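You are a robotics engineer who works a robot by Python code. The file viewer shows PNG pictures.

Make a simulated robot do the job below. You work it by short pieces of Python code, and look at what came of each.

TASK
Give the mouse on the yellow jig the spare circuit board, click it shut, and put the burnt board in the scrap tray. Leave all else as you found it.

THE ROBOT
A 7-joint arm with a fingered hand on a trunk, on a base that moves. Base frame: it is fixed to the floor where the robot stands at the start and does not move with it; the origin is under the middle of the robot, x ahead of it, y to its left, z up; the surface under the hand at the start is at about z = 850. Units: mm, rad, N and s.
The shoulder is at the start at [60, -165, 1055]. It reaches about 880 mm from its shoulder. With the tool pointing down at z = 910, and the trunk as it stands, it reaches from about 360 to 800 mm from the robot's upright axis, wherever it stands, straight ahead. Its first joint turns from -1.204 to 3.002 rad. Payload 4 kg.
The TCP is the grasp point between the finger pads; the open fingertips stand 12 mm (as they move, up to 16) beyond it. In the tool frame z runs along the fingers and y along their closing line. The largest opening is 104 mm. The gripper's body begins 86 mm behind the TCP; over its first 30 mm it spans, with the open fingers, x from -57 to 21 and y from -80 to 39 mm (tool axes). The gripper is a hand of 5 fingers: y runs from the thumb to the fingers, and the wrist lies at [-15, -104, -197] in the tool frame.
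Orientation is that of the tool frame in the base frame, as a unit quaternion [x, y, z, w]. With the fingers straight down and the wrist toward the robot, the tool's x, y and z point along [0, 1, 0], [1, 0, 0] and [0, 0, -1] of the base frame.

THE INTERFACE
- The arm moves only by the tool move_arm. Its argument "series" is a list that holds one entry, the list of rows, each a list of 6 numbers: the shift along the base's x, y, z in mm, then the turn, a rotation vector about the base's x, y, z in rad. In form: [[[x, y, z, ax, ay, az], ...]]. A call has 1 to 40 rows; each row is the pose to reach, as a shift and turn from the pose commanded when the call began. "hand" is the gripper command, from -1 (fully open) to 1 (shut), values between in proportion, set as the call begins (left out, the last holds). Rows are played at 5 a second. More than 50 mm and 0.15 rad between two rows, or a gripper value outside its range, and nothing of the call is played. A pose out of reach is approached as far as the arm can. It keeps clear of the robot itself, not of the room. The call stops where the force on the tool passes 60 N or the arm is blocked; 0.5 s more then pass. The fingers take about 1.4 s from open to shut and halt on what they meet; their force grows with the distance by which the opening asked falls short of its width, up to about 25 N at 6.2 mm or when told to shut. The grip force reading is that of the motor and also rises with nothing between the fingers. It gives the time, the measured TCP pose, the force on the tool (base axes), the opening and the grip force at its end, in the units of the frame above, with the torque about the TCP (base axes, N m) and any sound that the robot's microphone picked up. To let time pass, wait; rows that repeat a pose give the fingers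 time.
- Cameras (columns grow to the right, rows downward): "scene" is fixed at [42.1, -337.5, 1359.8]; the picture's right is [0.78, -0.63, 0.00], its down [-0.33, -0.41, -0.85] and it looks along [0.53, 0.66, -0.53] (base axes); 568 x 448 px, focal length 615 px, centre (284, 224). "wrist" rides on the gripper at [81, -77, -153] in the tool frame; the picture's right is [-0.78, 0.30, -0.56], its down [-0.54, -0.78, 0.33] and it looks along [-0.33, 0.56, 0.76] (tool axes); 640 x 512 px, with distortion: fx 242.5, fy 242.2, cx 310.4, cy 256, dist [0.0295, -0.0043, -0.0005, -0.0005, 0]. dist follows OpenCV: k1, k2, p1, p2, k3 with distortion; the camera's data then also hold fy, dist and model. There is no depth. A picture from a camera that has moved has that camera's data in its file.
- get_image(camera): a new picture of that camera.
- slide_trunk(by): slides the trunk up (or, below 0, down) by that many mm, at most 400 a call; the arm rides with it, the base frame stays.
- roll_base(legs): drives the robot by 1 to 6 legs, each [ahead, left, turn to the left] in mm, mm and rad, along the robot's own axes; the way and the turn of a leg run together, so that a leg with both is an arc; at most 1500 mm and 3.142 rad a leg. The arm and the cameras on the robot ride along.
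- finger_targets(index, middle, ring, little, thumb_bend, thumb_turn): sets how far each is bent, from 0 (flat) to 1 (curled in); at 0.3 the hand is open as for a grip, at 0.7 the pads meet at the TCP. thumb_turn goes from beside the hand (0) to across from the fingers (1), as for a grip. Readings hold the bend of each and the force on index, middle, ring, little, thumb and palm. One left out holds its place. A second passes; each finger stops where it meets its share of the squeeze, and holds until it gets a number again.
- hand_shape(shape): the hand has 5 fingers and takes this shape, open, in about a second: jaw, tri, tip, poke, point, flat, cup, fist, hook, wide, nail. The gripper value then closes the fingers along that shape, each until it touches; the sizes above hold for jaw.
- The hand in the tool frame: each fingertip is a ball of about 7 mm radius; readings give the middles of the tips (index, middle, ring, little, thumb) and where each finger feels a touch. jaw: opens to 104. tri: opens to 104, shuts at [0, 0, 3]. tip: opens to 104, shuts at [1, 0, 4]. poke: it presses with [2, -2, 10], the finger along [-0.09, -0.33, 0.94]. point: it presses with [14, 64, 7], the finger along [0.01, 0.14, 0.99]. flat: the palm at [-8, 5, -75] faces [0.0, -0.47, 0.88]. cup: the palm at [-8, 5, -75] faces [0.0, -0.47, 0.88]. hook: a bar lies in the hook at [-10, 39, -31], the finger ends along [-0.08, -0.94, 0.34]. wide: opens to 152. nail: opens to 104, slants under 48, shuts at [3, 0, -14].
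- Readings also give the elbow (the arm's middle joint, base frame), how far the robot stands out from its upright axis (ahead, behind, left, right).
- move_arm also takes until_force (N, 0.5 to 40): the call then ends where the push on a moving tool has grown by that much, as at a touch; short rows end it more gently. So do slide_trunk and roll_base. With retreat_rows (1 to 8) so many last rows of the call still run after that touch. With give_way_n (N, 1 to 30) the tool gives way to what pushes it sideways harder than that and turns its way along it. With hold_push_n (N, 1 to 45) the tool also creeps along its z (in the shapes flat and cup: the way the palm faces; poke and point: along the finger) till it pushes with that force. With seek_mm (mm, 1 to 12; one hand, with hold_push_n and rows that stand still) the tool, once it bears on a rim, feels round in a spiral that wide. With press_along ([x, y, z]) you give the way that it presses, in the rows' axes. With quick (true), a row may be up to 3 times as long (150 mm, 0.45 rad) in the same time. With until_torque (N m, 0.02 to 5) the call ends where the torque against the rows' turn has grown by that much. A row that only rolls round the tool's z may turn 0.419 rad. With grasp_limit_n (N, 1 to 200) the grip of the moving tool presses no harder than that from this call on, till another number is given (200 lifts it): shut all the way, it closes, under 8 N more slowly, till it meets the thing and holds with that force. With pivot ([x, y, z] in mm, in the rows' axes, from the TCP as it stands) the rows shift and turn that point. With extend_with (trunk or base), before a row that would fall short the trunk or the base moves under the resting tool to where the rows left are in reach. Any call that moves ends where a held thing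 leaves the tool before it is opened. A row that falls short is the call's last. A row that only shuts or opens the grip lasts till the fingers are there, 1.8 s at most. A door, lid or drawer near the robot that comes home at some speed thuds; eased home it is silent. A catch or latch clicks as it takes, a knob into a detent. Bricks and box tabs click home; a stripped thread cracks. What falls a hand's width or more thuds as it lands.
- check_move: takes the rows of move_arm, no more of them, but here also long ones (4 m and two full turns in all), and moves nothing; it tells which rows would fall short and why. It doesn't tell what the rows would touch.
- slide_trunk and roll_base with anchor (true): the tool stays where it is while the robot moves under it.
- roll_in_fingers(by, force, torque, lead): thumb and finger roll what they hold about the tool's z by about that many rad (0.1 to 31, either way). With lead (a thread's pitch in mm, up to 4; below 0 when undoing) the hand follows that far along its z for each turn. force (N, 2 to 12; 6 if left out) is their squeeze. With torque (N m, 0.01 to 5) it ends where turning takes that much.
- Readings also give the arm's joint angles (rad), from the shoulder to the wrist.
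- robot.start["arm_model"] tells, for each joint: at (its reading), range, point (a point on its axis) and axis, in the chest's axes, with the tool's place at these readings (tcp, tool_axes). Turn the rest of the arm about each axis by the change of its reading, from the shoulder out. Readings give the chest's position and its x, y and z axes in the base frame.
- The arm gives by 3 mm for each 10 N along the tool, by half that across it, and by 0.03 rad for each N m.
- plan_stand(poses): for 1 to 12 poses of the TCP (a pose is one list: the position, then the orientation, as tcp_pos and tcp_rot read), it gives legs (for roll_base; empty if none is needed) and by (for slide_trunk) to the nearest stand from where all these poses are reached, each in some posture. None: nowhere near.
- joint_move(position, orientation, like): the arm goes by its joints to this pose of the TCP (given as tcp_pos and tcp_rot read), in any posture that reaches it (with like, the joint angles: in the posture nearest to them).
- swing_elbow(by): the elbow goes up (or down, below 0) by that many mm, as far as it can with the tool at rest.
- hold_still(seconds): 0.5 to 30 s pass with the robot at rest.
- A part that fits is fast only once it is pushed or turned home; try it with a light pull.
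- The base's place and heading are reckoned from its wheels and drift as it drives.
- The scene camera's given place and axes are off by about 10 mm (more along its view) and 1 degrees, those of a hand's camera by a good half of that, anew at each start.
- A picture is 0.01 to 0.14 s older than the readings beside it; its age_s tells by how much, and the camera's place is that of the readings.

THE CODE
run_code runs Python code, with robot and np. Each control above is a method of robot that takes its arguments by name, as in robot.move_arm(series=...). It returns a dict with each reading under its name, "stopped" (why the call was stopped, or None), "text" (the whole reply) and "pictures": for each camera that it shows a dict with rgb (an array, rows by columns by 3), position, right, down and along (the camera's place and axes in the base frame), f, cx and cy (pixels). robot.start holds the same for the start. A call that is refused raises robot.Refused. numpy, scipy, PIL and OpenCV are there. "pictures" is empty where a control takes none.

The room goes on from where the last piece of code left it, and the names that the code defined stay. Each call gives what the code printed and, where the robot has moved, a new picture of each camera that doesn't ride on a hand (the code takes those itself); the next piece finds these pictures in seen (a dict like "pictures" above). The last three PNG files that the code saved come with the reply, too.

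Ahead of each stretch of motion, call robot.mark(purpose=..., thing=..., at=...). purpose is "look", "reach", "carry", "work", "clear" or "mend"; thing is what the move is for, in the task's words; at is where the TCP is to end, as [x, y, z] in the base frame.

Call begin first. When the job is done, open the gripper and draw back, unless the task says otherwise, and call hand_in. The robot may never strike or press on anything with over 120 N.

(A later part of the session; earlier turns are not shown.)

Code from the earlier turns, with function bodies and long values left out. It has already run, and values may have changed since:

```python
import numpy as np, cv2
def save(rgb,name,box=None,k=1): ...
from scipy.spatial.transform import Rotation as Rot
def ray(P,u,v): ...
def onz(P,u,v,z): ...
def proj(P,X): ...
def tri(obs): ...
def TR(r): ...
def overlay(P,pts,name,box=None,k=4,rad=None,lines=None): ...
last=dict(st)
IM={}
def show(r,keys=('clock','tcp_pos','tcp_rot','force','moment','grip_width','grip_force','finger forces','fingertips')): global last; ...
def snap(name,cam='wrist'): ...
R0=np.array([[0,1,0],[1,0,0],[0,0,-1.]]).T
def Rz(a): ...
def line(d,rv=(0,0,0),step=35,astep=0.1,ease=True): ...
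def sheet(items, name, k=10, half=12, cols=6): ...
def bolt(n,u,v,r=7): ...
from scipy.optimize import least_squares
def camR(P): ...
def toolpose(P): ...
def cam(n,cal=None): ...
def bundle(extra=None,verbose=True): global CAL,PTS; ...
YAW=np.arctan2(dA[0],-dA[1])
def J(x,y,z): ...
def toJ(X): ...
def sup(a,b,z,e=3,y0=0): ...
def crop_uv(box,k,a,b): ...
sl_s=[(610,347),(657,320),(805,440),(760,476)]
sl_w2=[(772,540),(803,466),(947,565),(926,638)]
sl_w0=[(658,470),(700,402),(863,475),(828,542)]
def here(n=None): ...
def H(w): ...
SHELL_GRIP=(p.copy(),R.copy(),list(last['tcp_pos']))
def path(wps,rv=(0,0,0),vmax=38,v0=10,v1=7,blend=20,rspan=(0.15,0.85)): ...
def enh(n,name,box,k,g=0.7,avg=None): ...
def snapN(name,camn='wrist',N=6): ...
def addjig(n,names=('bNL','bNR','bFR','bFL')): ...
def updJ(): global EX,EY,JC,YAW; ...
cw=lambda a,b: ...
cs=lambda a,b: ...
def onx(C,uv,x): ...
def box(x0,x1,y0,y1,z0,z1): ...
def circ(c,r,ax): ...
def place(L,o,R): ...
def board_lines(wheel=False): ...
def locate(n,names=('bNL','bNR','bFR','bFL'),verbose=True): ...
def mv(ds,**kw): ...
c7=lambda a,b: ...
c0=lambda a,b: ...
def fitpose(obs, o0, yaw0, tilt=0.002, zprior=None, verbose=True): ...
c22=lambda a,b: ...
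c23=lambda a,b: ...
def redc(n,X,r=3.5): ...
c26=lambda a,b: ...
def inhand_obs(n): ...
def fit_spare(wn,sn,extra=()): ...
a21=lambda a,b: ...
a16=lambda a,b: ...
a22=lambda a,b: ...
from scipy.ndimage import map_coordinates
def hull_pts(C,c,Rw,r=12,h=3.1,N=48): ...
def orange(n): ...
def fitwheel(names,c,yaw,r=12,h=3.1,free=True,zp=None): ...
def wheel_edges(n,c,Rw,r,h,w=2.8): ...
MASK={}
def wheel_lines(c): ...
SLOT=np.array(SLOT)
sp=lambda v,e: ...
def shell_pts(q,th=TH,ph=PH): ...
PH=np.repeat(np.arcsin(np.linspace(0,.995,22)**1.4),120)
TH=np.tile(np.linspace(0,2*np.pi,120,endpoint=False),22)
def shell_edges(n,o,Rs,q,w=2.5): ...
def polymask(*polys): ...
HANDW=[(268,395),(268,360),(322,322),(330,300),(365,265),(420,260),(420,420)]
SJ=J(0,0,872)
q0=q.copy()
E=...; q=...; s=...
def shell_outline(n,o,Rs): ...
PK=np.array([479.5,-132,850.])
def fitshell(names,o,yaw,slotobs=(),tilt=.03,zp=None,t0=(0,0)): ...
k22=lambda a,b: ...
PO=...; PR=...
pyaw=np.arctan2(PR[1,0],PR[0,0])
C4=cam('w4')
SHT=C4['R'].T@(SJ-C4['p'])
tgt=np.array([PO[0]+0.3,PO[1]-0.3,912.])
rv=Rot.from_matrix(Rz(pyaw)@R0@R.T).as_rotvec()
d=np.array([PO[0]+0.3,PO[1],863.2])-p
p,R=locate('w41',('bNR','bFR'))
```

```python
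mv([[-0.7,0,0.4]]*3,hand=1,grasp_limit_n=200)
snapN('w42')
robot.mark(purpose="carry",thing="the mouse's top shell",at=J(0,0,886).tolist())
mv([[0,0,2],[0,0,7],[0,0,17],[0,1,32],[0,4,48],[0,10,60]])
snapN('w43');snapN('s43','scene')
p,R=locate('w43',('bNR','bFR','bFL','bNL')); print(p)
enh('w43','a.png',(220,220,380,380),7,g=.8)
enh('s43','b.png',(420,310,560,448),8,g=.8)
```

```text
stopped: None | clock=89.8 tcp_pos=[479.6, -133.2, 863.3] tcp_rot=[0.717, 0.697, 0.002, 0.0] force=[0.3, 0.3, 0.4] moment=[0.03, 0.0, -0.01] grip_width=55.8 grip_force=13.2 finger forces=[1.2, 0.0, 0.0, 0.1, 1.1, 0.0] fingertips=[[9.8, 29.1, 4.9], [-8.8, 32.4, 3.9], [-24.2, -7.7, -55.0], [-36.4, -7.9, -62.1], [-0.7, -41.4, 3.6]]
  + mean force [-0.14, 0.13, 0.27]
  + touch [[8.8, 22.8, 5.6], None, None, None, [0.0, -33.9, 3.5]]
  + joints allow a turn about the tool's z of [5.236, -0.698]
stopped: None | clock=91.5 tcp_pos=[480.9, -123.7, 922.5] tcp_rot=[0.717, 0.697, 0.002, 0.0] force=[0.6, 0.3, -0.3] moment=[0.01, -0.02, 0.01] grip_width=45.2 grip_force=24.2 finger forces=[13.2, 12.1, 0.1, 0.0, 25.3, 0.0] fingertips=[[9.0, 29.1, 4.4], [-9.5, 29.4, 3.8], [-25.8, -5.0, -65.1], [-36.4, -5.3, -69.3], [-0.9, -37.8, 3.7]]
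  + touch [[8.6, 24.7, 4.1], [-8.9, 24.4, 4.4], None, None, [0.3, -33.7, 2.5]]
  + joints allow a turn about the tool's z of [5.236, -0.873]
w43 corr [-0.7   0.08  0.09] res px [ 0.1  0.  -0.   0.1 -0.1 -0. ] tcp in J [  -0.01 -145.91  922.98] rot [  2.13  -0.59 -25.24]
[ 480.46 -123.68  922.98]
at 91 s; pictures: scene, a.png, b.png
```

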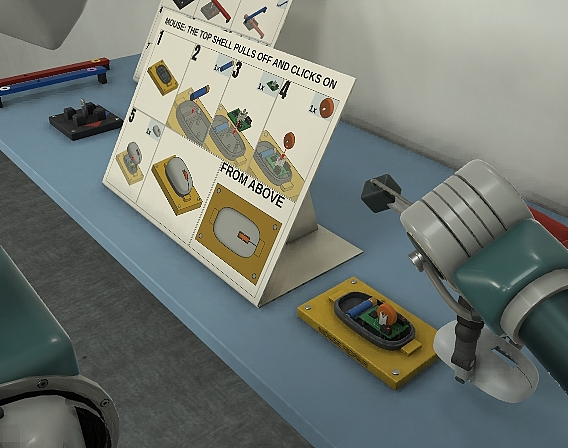

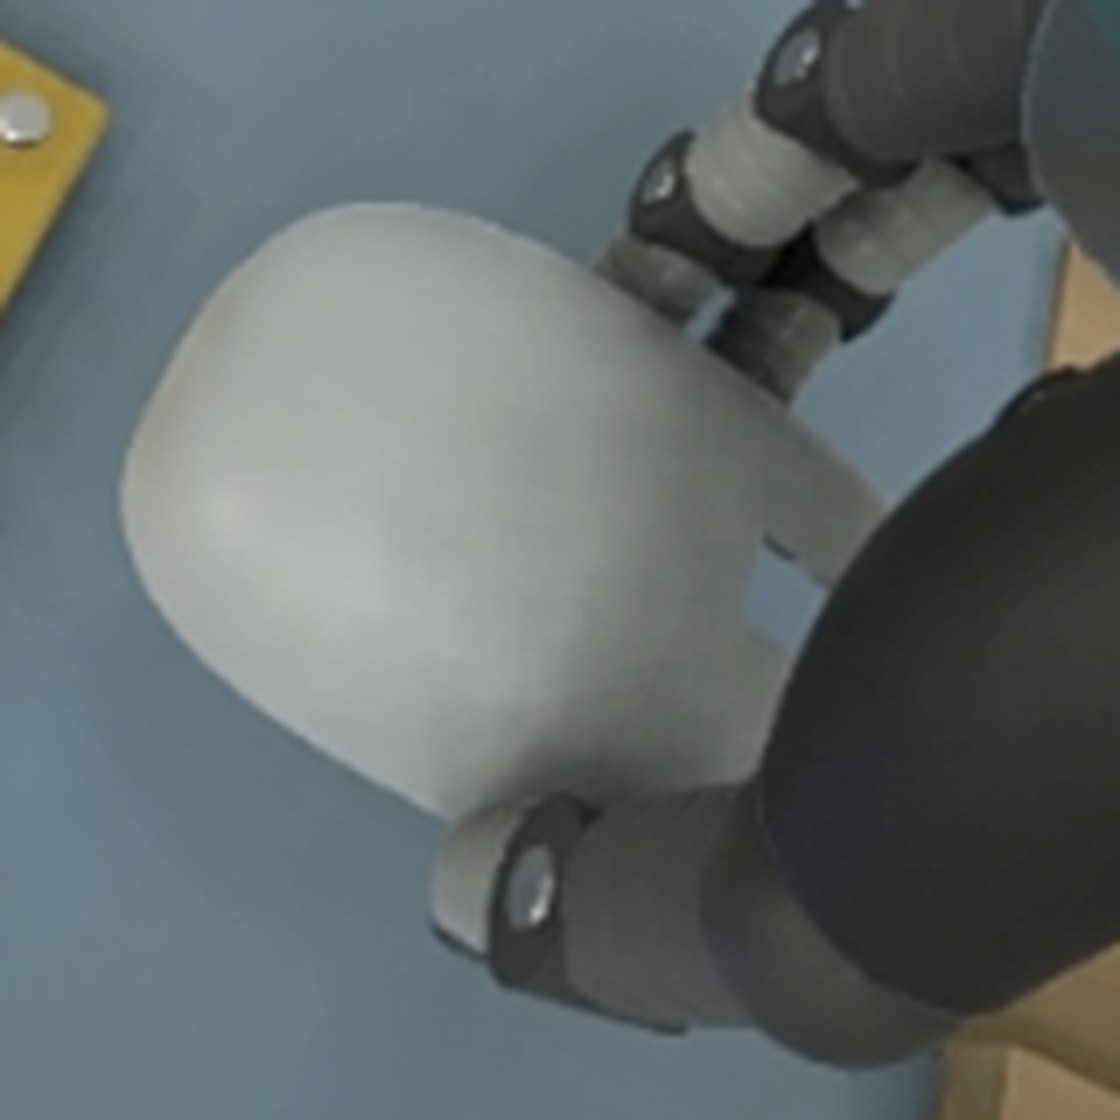

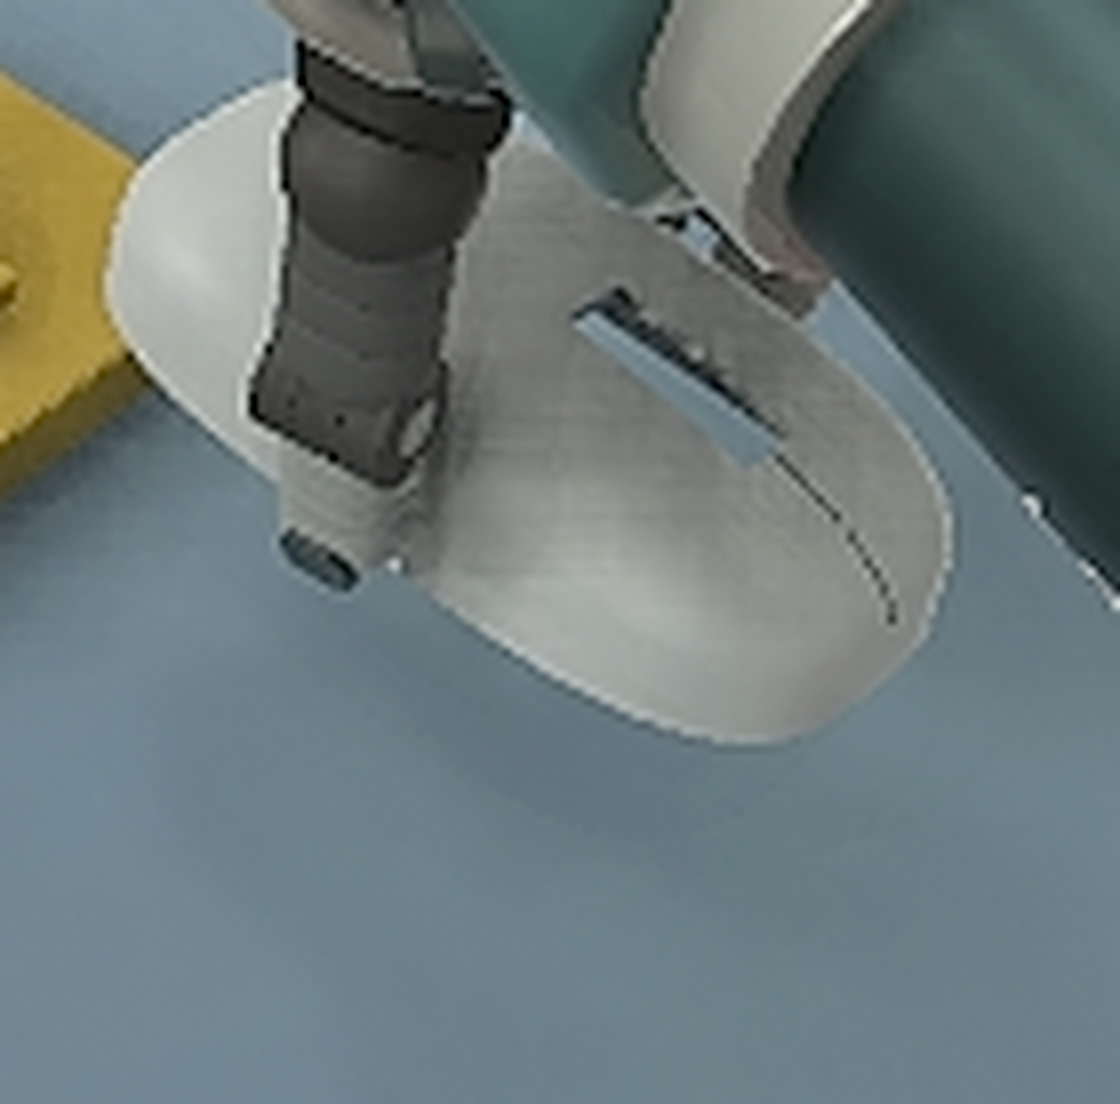

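```python
kw=lambda a,b:crop_uv((220,220),7,a,b); ks=lambda a,b:crop_uv((420,310),8,a,b)
HM=polymask([kw(420,790),kw(420,1100),kw(1120,1100),kw(1120,400),kw(870,480),kw(700,740)],[kw(570,290),kw(620,200),kw(840,330),kw(790,440)])
MASK['w43']=HM
MASK['s43']=polymask([ks(270,0),ks(270,600),ks(440,620),ks(450,300),ks(830,350),ks(900,0)])
so=[('w43',0,kw(738,618)),('w43',1,kw(766,530)),('s43',0,ks(570,318)),('s43',1,ks(622,284)),('s43',2,ks(794,436)),('s43',3,ks(748,470))]
o,Rs=fitshell(['w43','s43'],p+R@[0,-4.5,14],-.03,so,tilt=.06)
SG=R.T@(o-p); SGR=R.T@Rs; print(SG)
overlay(cam('w43'),None,'a.png',(220,220,380,380),7,lines=shell_outline('w43',o,Rs))
overlay(cam('s43'),None,'b.png',(420,310,560,420),8,lines=shell_outline('s43',o,Rs))
```

```text
shell [ 476.46 -122.52  908.74] J [  -3.98 -144.67  908.74] yaw,tx,ty [-19.13   6.96  45.3 ] n [56, 52] med px 0.11445883899965788
[ 1.02 -4.03 14.24]
at 91 s; pictures: a.png, b.png
```

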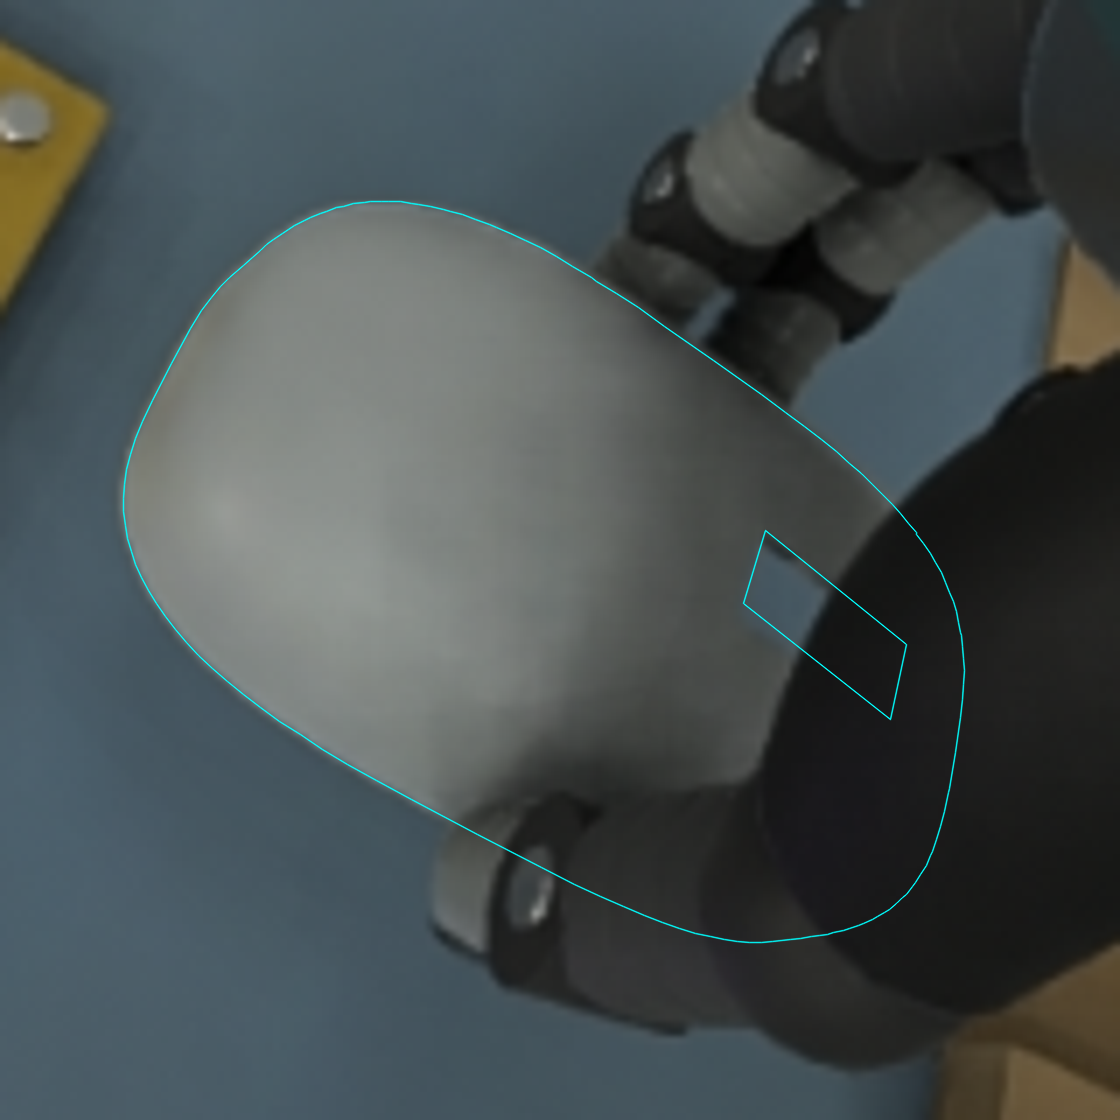

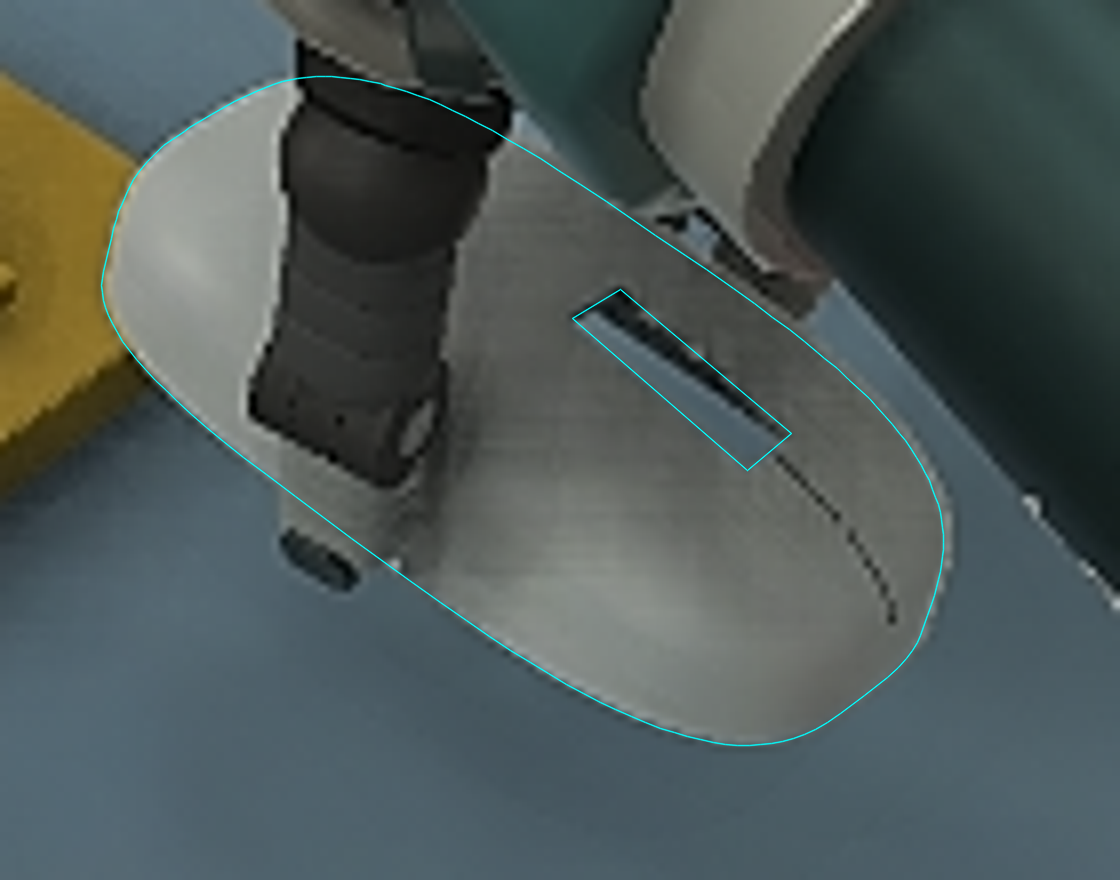

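```python
Rs_est=Rot.from_rotvec([0.004,0.036,0]).as_matrix()@Rz(-0.019)
dR=Rz(YAW)@Rs_est.T; rv=Rot.from_matrix(dR).as_rotvec(); Rn=dR@R
tgt=J(0,-0.5,885)-Rn@SG; d=tgt-p; print(d,rv)
show(robot.move_arm(series=[path([[0,25,8],[d[0],d[1],8],d],rv=rv,blend=14,vmax=34,v0=10,v1=4,rspan=(0,.7))]))
snapN('w44');snapN('s44','scene')
p,R=locate('w44',('bNL','bFL','bNR')); print('shell J',toJ(p+R@SG))
overlay(cam('w44'),None,'a.png',(220,220,380,380),7,lines=shell_outline('w44',p+R@SG,R@SGR))
overlay(cam('s44'),None,'b.png',(315,250,440,365),9,lines=shell_outline('s44',p+R@SG,R@SGR))
```

```text
[  0.46 144.42 -23.6 ] [-0.   -0.04  0.04]
stopped: None | clock=93.4 tcp_pos=[481.6, 20.9, 899.4] tcp_rot=[0.703, 0.711, 0.011, 0.014] force=[-0.5, -0.7, -0.6] moment=[-0.03, -0.02, -0.02] grip_width=44.4 grip_force=24.9 finger forces=[12.9, 11.3, 0.2, 0.0, 24.4, 0.1] fingertips=[[9.0, 29.1, 4.4], [-9.5, 29.4, 3.8], [-25.8, -4.1, -66.3], [-37.3, -4.5, -70.7], [0.0, -37.4, 3.6]]
  + touch [[8.4, 24.6, 3.1], [-8.8, 25.5, 4.0], None, None, [-0.5, -33.6, 2.9]]
  + joints allow a turn about the tool's z of [5.236, -1.047]
w44 corr [-0.59  0.47  0.2 ] res px [-0.1 -0.  -0.1  0.   0.1  0.1] tcp in J [  3.76  -0.93 899.11] rot [ -3.74 -35.63   9.17]
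shell J [  0.25   0.08 884.74]
at 93 s; pictures: scene, a.png, b.png
```

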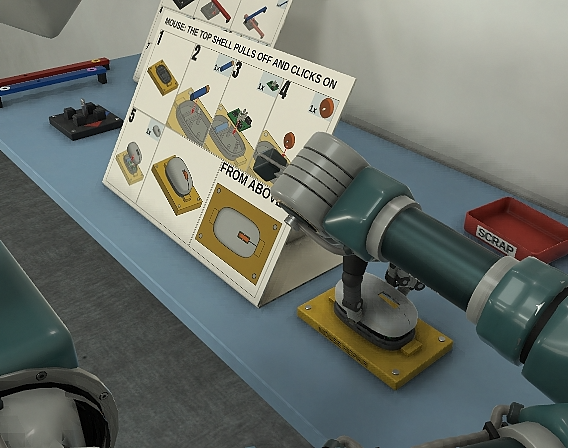

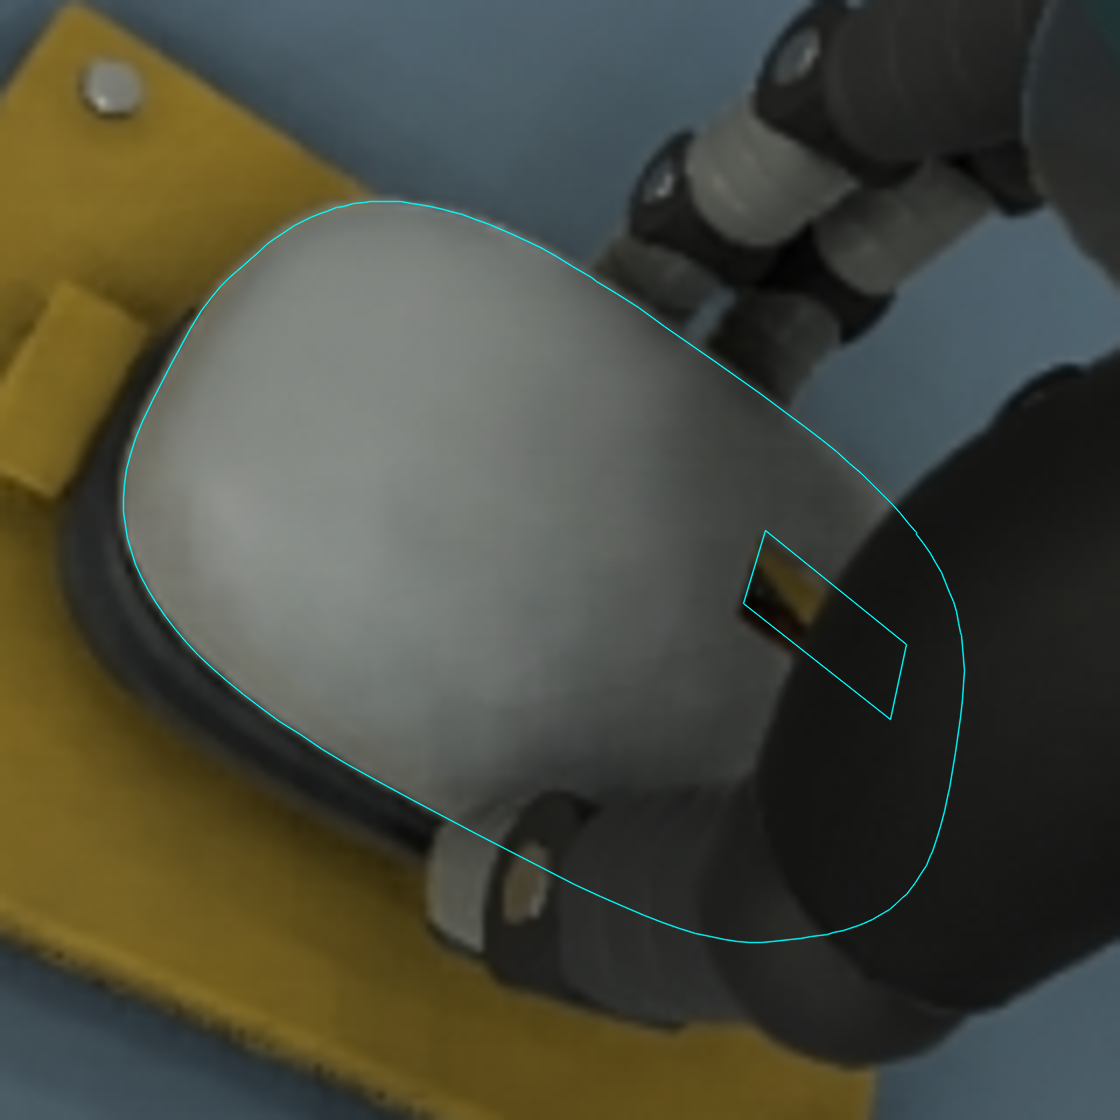

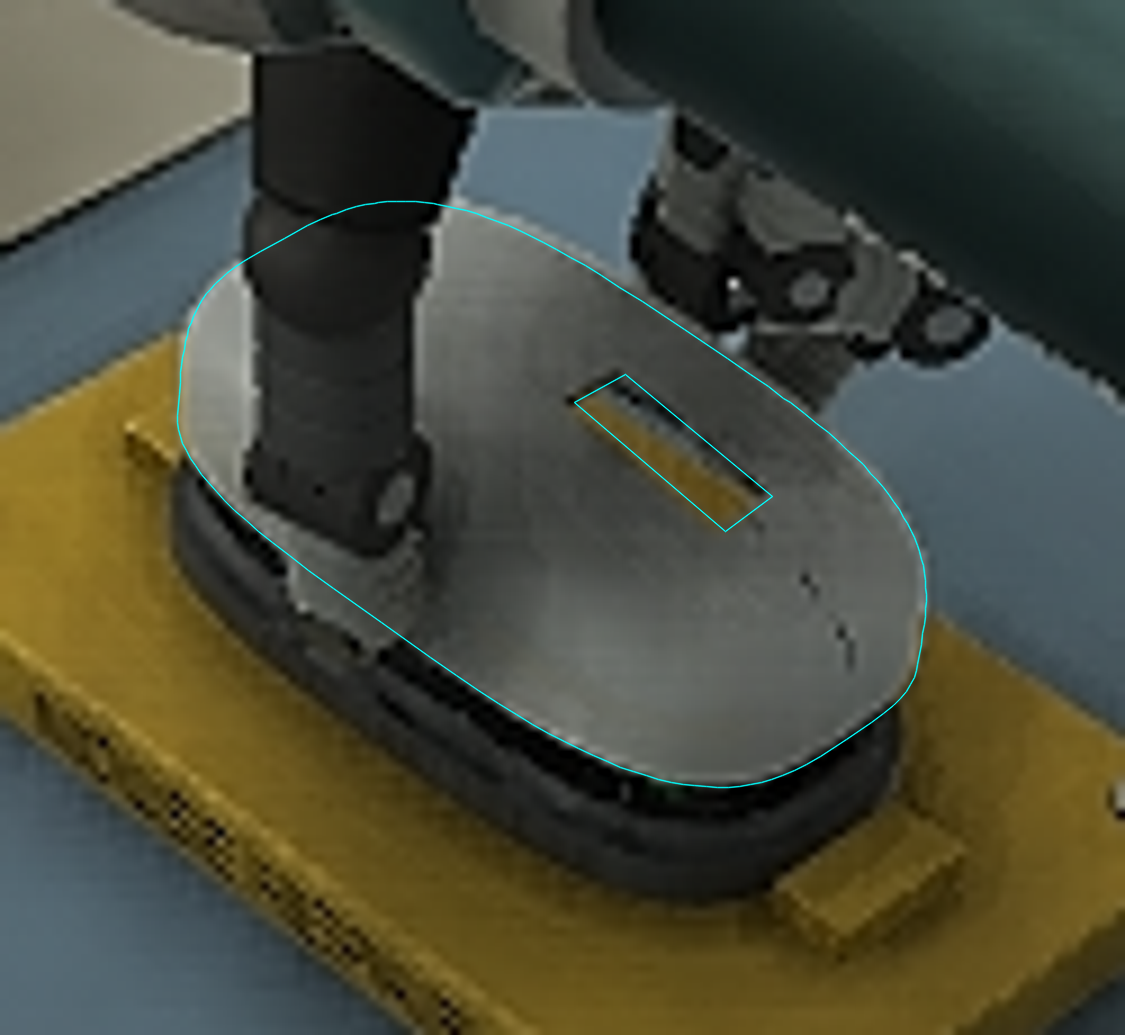

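```python
k44=lambda a,b:crop_uv((315,250),9,a,b)
MASK['w44']=HM; MASK['s44']=polymask([k44(235,0),k44(235,520),k44(300,660),k44(420,680),k44(470,0)])
so=[('w44',0,kw(738,610)),('w44',1,kw(764,530)),('s44',0,k44(566,401)),('s44',1,k44(621,371)),('s44',2,k44(772,496)),('s44',3,k44(725,529))]
o,Rs=fitshell(['w44','s44'],p+R@SG,YAW,so,tilt=.06)
print(R.T@(o-p))
# the same fit on the shut mouse while first gripped
k4=lambda a,b:crop_uv((290,230),6,a,b); k4w=lambda a,b:crop_uv((200,200),5,a,b)
MASK['w4']=polymask([k4w(400,640),k4w(400,900),k4w(1000,900),k4w(1000,300),k4w(740,420),k4w(620,600)],[k4w(510,260),k4w(560,200),k4w(720,330),k4w(680,390)])
MASK['s4']=polymask([k4(290,200),k4(290,540),k4(360,630),k4(440,630),k4(450,200)],[k4(540,300),k4(550,390),k4(680,460),k4(720,300)])
fitshell(['w4','s4'],SJ,YAW,[('w4',0,k4w(655,516)),('w4',1,k4w(671,462)),('s4',0,k4(525,442)),('s4',3,k4(627,527)),('s4',2,k4(657,505))],tilt=.06)
```

```text
shell [477.81  22.55 885.  ] J [  0.43   0.34 885.  ] yaw,tx,ty [  7.45  -3.26 -18.13] n [52, 55] med px 0.14621372287073722
[ 1.28 -3.85 13.98]
shell [477.59  22.27 871.89] J [  0.21   0.06 871.89] yaw,tx,ty [ 29.48   1.09 -11.56] n [48, 45] med px 0.17417708772176255
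at 93 s; pictures: none, as the robot has not moved
```

```python
SG=R.T@(o-np.array([0.15,0.05,-0.1])-p)
rv=np.array([0.003,0.003,0.014]); dR=Rot.from_rotvec(rv).as_matrix()
d=J(-0.3,0,879.5)-dR@R@SG-p; print(d)
robot.mark(purpose="work",thing="the mouse's top shell",at=(J(0,0,872)-dR@R@SG).tolist())
mv([np.r_[d*[.7,.7,.4],rv*.7],np.r_[d*[1,1,.75],rv],np.r_[d,rv]],until_force=3)
snapN('w45');snapN('s45','scene')
p,R=locate('w45',('bNL','bFL','bNR')); print('shell J',toJ(p+R@SG))
MASK['w45']=HM; MASK['s45']=polymask([k44(225,0),k44(225,560),k44(290,720),k44(420,740),k44(470,0)])
o,Rs=fitshell(['w45','s45'],p+R@SG,YAW,[('w45',0,kw(738,610)),('w45',1,kw(764,530))],tilt=.03)
overlay(cam('s45'),None,'b.png',(315,250,440,365),9,lines=shell_outline('s45',o,Rs))
```

```text
[-0.52 -0.3  -5.61]
stopped: None | clock=94.5 tcp_pos=[479.6, 21.3, 893.3] tcp_rot=[0.697, 0.716, 0.012, 0.013] force=[1.1, 0.0, 0.0] moment=[-0.02, 0.02, 0.01] grip_width=44.4 grip_force=25.0 finger forces=[12.9, 11.4, 0.0, 0.0, 24.5, 0.0] fingertips=[[9.0, 29.1, 4.4], [-9.5, 29.4, 3.8], [-25.8, -4.1, -66.3], [-37.3, -4.5, -70.7], [0.0, -37.4, 3.6]]
  + touch [[8.6, 24.5, 4.3], [-9.3, 24.7, 3.3], None, None, [-0.3, -34.0, 3.3]]
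  + joints allow a turn about the tool's z of [5.236, -1.047]
w45 corr [-0.81  0.38 -0.24] res px [-0.1 -0.  -0.   0.1  0.  -0. ] tcp in J [  2.    -0.47 892.62] rot [ -0.91 -32.96  27.96]
shell J [ -1.54   0.72 878.62]
shell [475.92  22.9  878.49] J [ -1.45   0.73 878.49] yaw,tx,ty [ 20.43   0.74 -24.52] n [51, 54] med px 0.17119231710816102
at 94 s; pictures: scene, b.png
```

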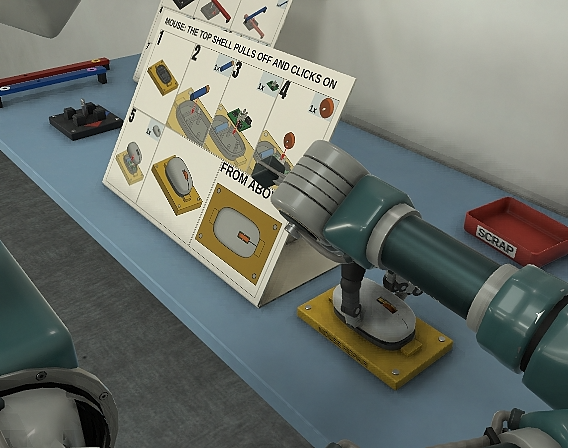

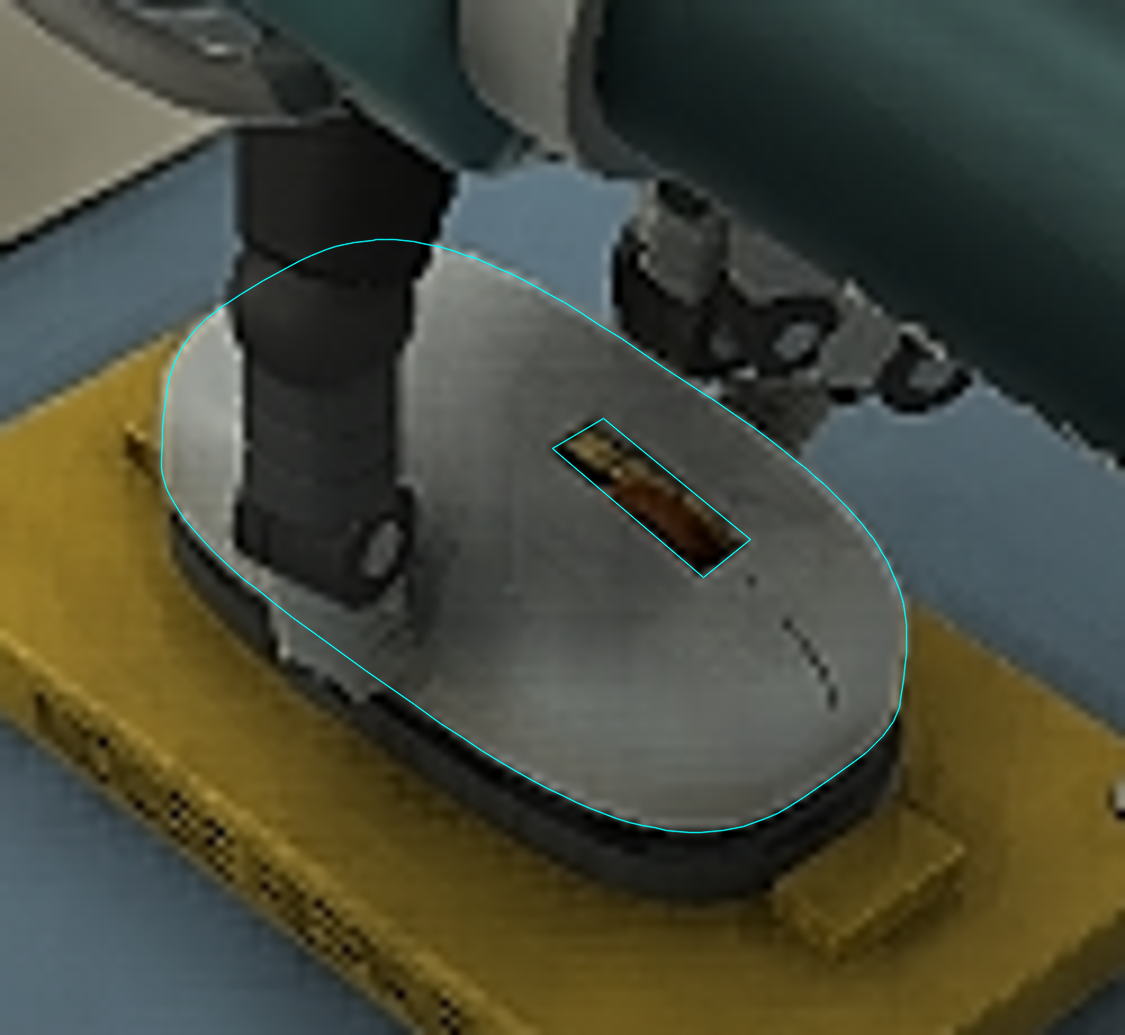

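```python
rv=[0,0.008,0.002]
mv([np.r_[0.8,-0.3,-0.6,rv],np.r_[1.0,-0.4,-1.6,rv],np.r_[1.0,-0.4,-2.6,rv]],until_force=3)
snapN('w46');snapN('s46','scene')
p,R=locate('w46',('bNL','bFL','bNR')); print('shell J',toJ(p+R@SG))
MASK['w46']=HM; MASK['s46']=MASK['s45']
o,Rs=fitshell(['w46','s46'],p+R@SG,YAW,[('w46',0,kw(738,610)),('w46',1,kw(764,530))],tilt=.03)
overlay(cam('s46'),None,'b.png',(315,250,440,365),9,lines=shell_outline('s46',o,Rs))
```

```text
stopped: None | clock=95.5 tcp_pos=[480.4, 22.1, 890.5] tcp_rot=[0.697, 0.717, 0.01, 0.006] force=[0.8, 0.1, 0.3] moment=[0.02, 0.04, 0.01] grip_width=44.4 grip_force=24.8 finger forces=[13.0, 11.4, 0.0, 0.1, 24.5, 0.1] fingertips=[[9.0, 29.1, 4.4], [-9.5, 29.4, 3.8], [-25.8, -4.1, -66.3], [-37.3, -4.5, -70.7], [0.0, -37.4, 3.6]]
  + touch [[8.7, 24.4, 4.2], [-8.8, 25.4, 3.8], None, None, [-0.4, -33.0, 2.3]]
  + joints allow a turn about the tool's z of [5.236, -1.047]
w46 corr [-0.5  -0.21 -0.04] res px [ 0.   0.1  0.  -0.  -0.  -0. ] tcp in J [  2.56  -1.1  889.95] rot [  4.78 -24.67  26.61]
shell J [ -1.09   0.17 875.98]
shell [476.59  22.33 876.08] J [ -0.79   0.15 876.08] yaw,tx,ty [ 29.2    3.47 -17.87] n [51, 55] med px 0.1639778931707186
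at 96 s; pictures: scene, b.png
```

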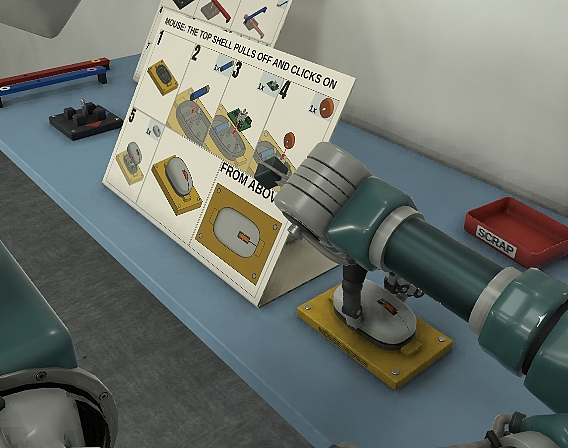

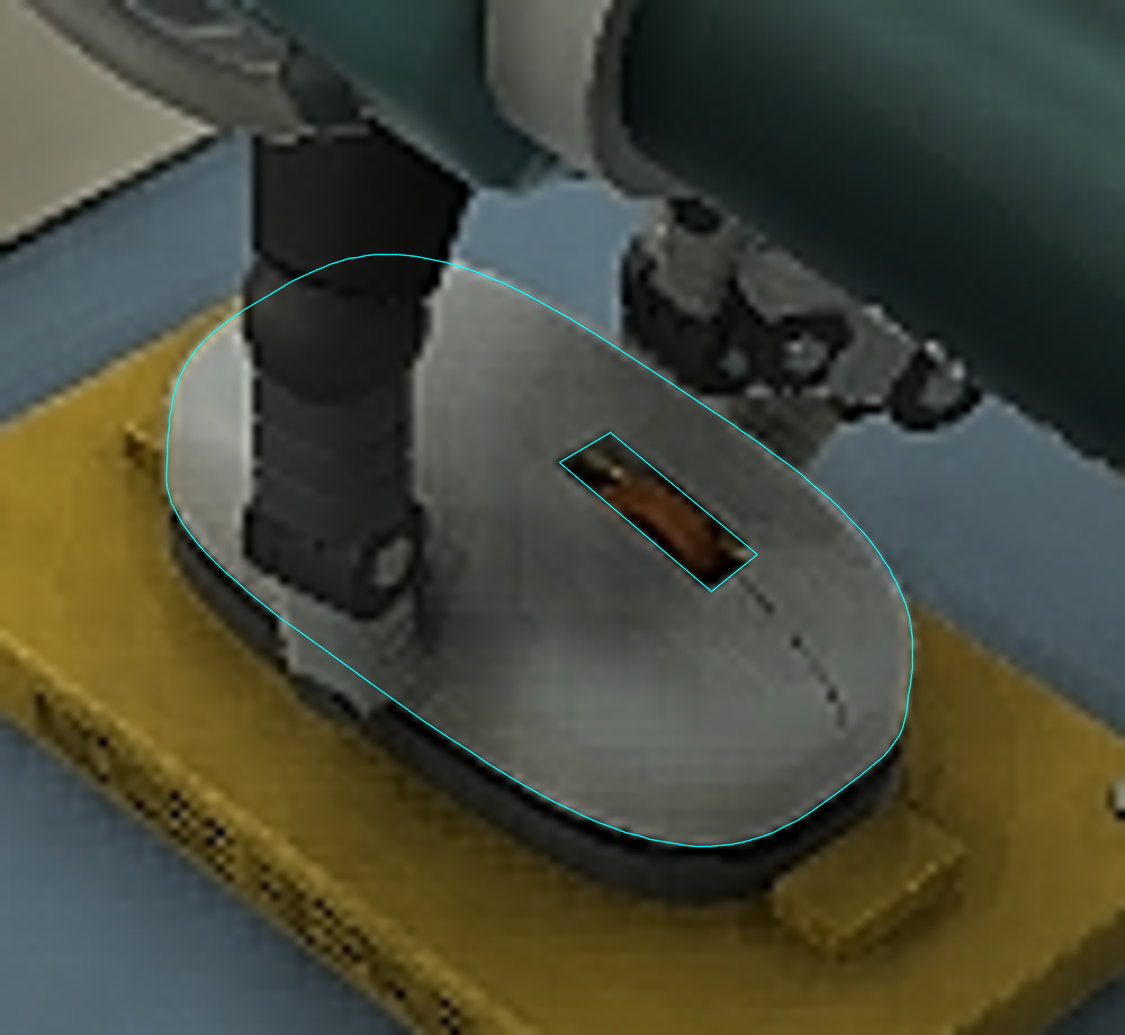

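```python
mv([[0.7,0,-0.4],[0.8,0,-1.2],[0.8,0,-2.2],[0.8,0,-3.2],[0.8,0,-4.2],[0.8,0,-5.2]],until_force=6)
snapN('w47');snapN('s47','scene')
p,R=locate('w47',('bNL','bFL','bNR')); print('shell J',toJ(p+R@SG))
MASK['w47']=HM; MASK['s47']=MASK['s45']
o,Rs=fitshell(['w47','s47'],p+R@SG,YAW,[('w47',0,kw(738,610)),('w47',1,kw(764,530))],tilt=.03)
overlay(cam('s47'),None,'b.png',(315,250,440,365),9,lines=shell_outline('s47',SJ,Rz(YAW)))
```

```text
stopped: None | clock=97.2 tcp_pos=[481.9, 21.1, 888.0] tcp_rot=[0.697, 0.717, 0.01, 0.006] force=[0.0, -0.7, 1.1] moment=[0.03, 0.06, -0.01] grip_width=44.4 grip_force=25.0 finger forces=[12.8, 11.3, 0.0, 0.0, 24.9, 0.0] fingertips=[[9.0, 29.1, 4.4], [-9.5, 29.4, 3.8], [-25.8, -4.1, -66.3], [-37.3, -4.5, -70.7], [0.0, -37.4, 3.6]]
  + touch [[9.1, 24.6, 3.7], [-8.8, 24.2, 4.7], None, None, [0.2, -33.3, 3.0]]
  + joints allow a turn about the tool's z of [5.236, -1.047]
w47 corr [0.05 0.34 0.06] res px [-0.  -0.   0.  -0.  -0.   0.1] tcp in J [  4.03  -1.47 887.23] rot [  3.89 -24.57  27.26]
shell J [  0.37  -0.21 873.27]
shell [478.01  22.08 873.54] J [  0.62  -0.13 873.54] yaw,tx,ty [ 27.03   8.58 -21.66] n [51, 53] med px 0.15768031345492423
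at 97 s; pictures: scene, b.png
```

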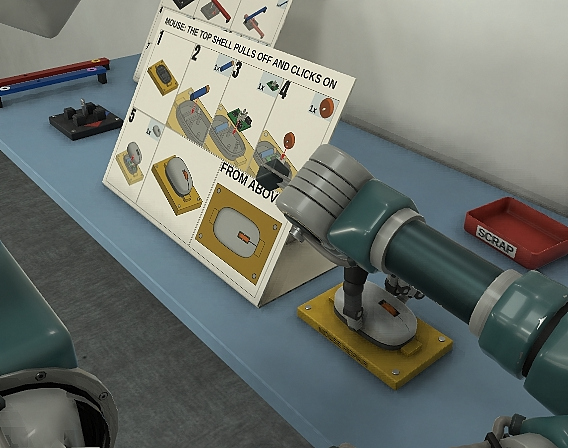

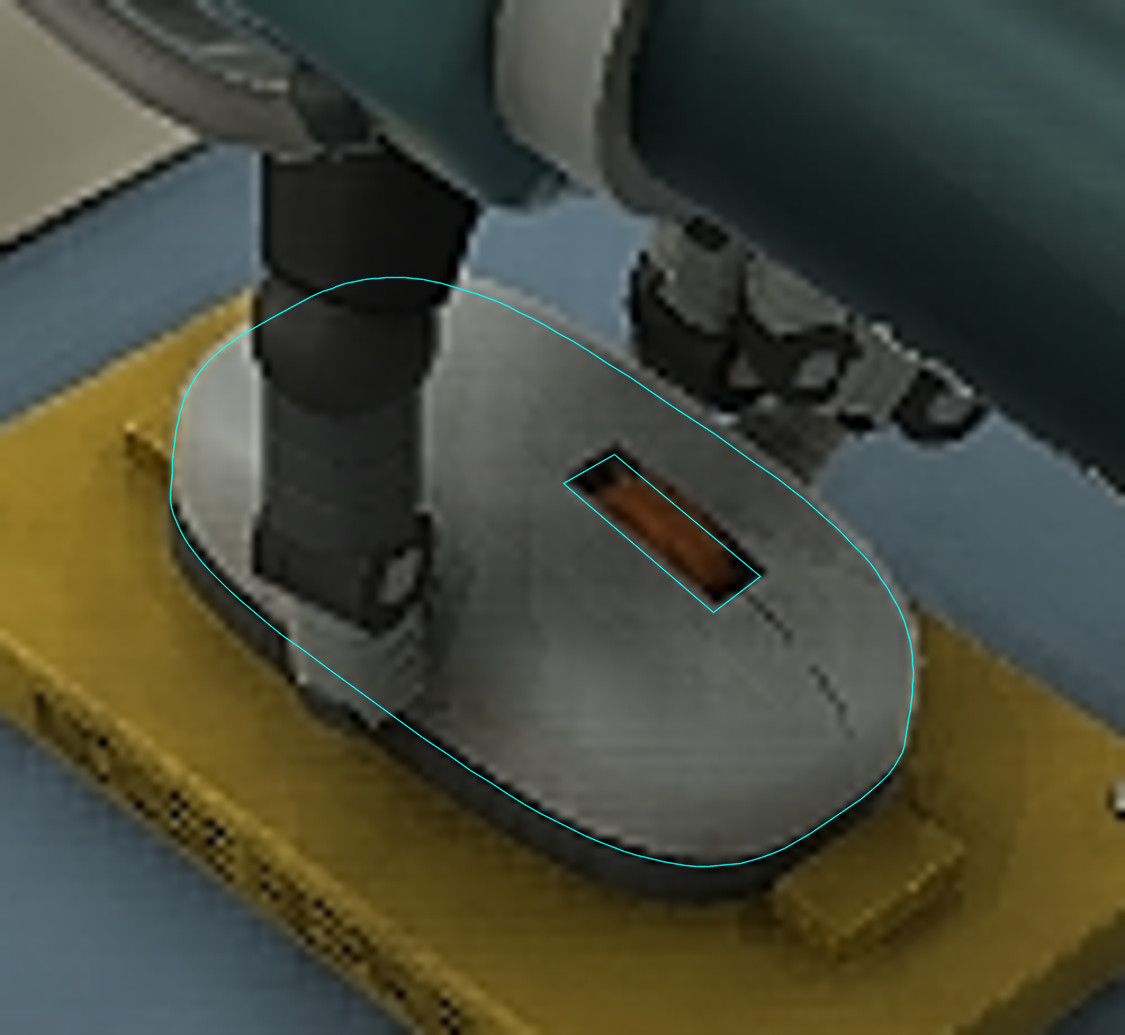

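```python
mv([[-0.2,0,-z] for z in (1,2,3,4,5,6,7,8)],until_force=20)
snapN('w48');snapN('s48','scene')
p,R=locate('w48',('bNL','bFL','bNR')); print('shell J',toJ(p+R@SG))
MASK['w48']=HM; MASK['s48']=MASK['s45']
o,Rs=fitshell(['w48','s48'],SJ,YAW,tilt=.03)
overlay(cam('s48'),None,'b.png',(315,250,440,365),9,lines=shell_outline('s48',SJ,Rz(YAW)))
```

```text
stopped: None | clock=99.1 tcp_pos=[481.7, 21.1, 883.8] tcp_rot=[0.697, 0.717, 0.01, 0.006] force=[-2.7, 0.3, 12.9] moment=[0.03, 0.28, 0.03] grip_width=44.5 grip_force=25.1 finger forces=[12.8, 11.4, 0.0, 0.0, 26.0, 0.0] fingertips=[[9.0, 29.1, 4.4], [-9.5, 29.4, 3.8], [-25.8, -4.1, -66.3], [-37.3, -4.5, -70.7], [0.0, -37.4, 3.6]]
  + touch [[9.6, 25.3, 4.0], [-9.1, 23.9, 3.4], None, None, [-0.2, -32.8, 3.7]]
  + joints allow a turn about the tool's z of [5.236, -1.047]
  + heard snap
w48 corr [-0.01  0.16  0.45] res px [-0.   0.1 -0.2 -0.1  0.3 -0.1] tcp in J [  4.02  -1.11 884.14] rot [  4.22 -25.55  26.69]
shell J [  0.37   0.16 870.18]
shell [477.49  22.27 871.98] J [  0.11   0.06 871.98] yaw,tx,ty [ 29.73   3.8  -13.42] n [52, 53] med px 0.14066731652013395
at 99 s; pictures: scene, b.png
```

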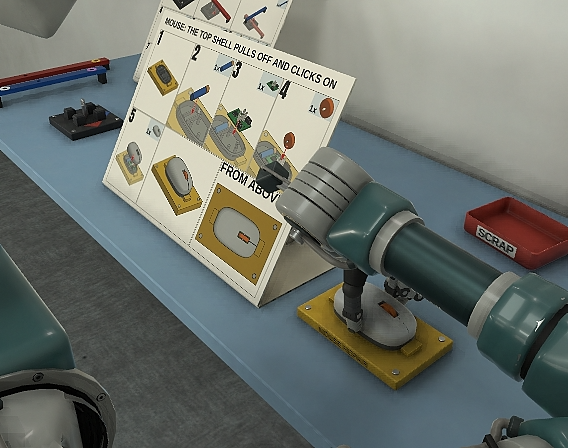

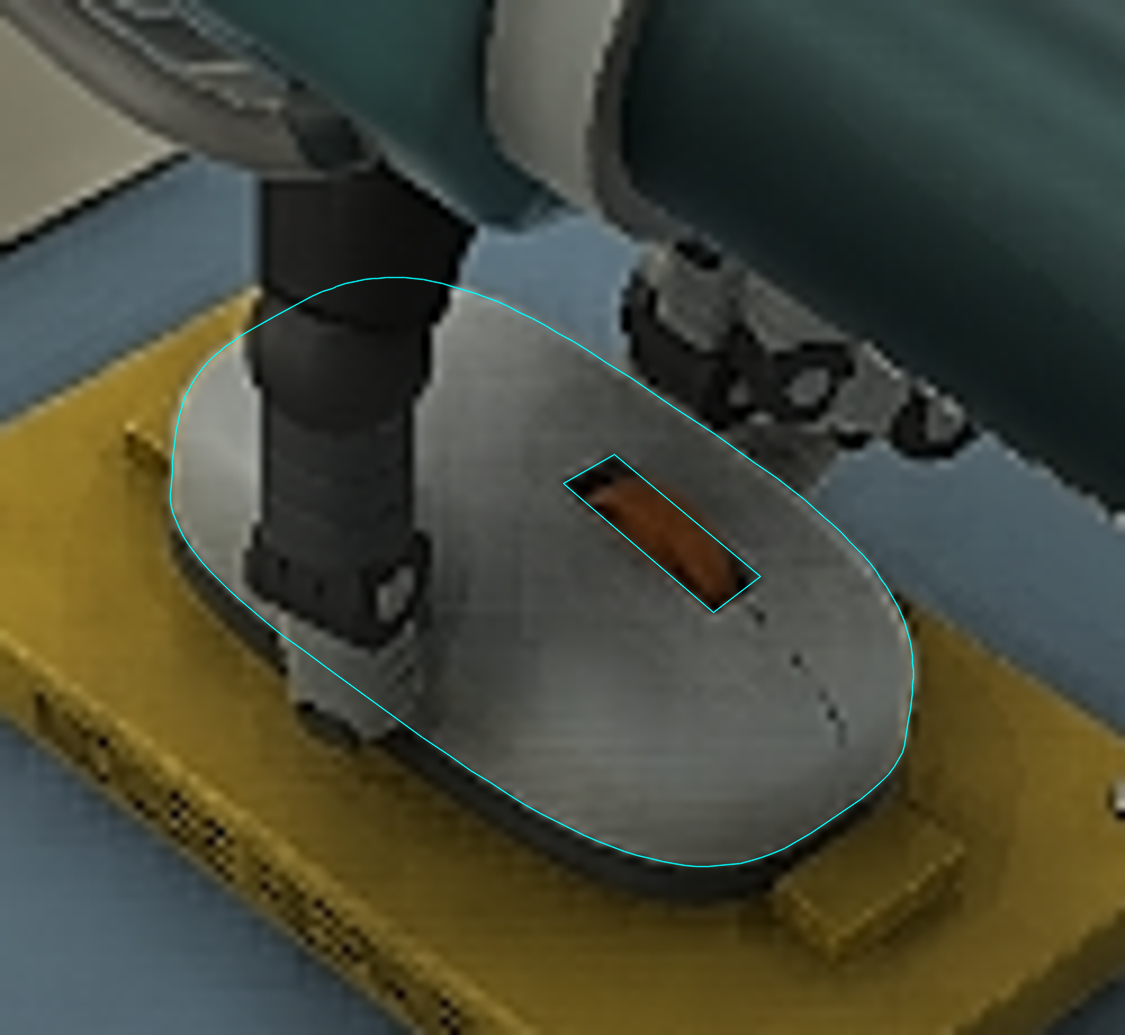

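```python
mv([[0,0,1.5],[0,0,3],[0,0,4.2],[0,0,4.2],[0,0,4.2]])
fz=last.get('mean force',last['force'])[2]; print('fz',fz)
if fz>-1.8:
    dz=min(1.6,0.3*(fz+2.8)); mv([[0,0,dz]]*3)
snapN('w49');snapN('s49','scene')
p,R=locate('w49',('bNL','bFL','bNR'))
MASK['w49']=HM; MASK['s49']=MASK['s45']
o,Rs=fitshell(['w49','s49'],SJ,YAW,tilt=.03)
```

```text
stopped: None | clock=100.1 tcp_pos=[482.7, 21.4, 885.5] tcp_rot=[0.697, 0.717, 0.008, 0.008] force=[-1.7, 0.5, 5.9] moment=[0.0, 0.26, 0.05] grip_width=44.5 grip_force=25.2 finger forces=[12.9, 11.5, 0.0, 0.1, 25.8, 0.1] fingertips=[[9.0, 29.1, 4.4], [-9.5, 29.4, 3.8], [-25.8, -4.1, -66.3], [-37.3, -4.5, -70.7], [0.0, -37.4, 3.6]]
  + mean force [-1.78, 0.56, 6.06]
  + touch [[8.7, 25.0, 4.6], [-9.4, 24.1, 3.2], None, None, [0.0, -33.1, 2.6]]
  + joints allow a turn about the tool's z of [5.236, -1.047]
fz 6.06
stopped: None | clock=100.8 tcp_pos=[482.8, 21.2, 885.8] tcp_rot=[0.697, 0.717, 0.007, 0.007] force=[-2.4, 1.4, 2.4] moment=[0.02, 0.17, 0.01] grip_width=44.5 grip_force=25.0 finger forces=[12.7, 11.1, 0.0, 0.0, 25.9, 0.0] fingertips=[[9.0, 29.1, 4.4], [-9.5, 29.4, 3.8], [-25.8, -4.1, -66.3], [-37.3, -4.5, -70.7], [0.0, -37.4, 3.6]]
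  + mean force [-2.41, 1.69, 2.46]
  + touch [[9.6, 23.5, 4.4], [-8.5, 23.8, 3.6], None, None, [-0.1, -33.1, 2.8]]
  + joints allow a turn about the tool's z of [5.236, -1.047]
w49 corr [-0.82  0.55 -0.32] res px [-0.   0.1 -0.   0.  -0.1 -0.1] tcp in J [  4.06  -1.32 885.46] rot [  2.22 -19.45  29.42]
shell [477.49  22.29 872.11] J [  0.11   0.09 872.11] yaw,tx,ty [30.55  6.92 -4.9 ] n [51, 55] med px 0.14066897158807695
at 101 s; pictures: scene
```

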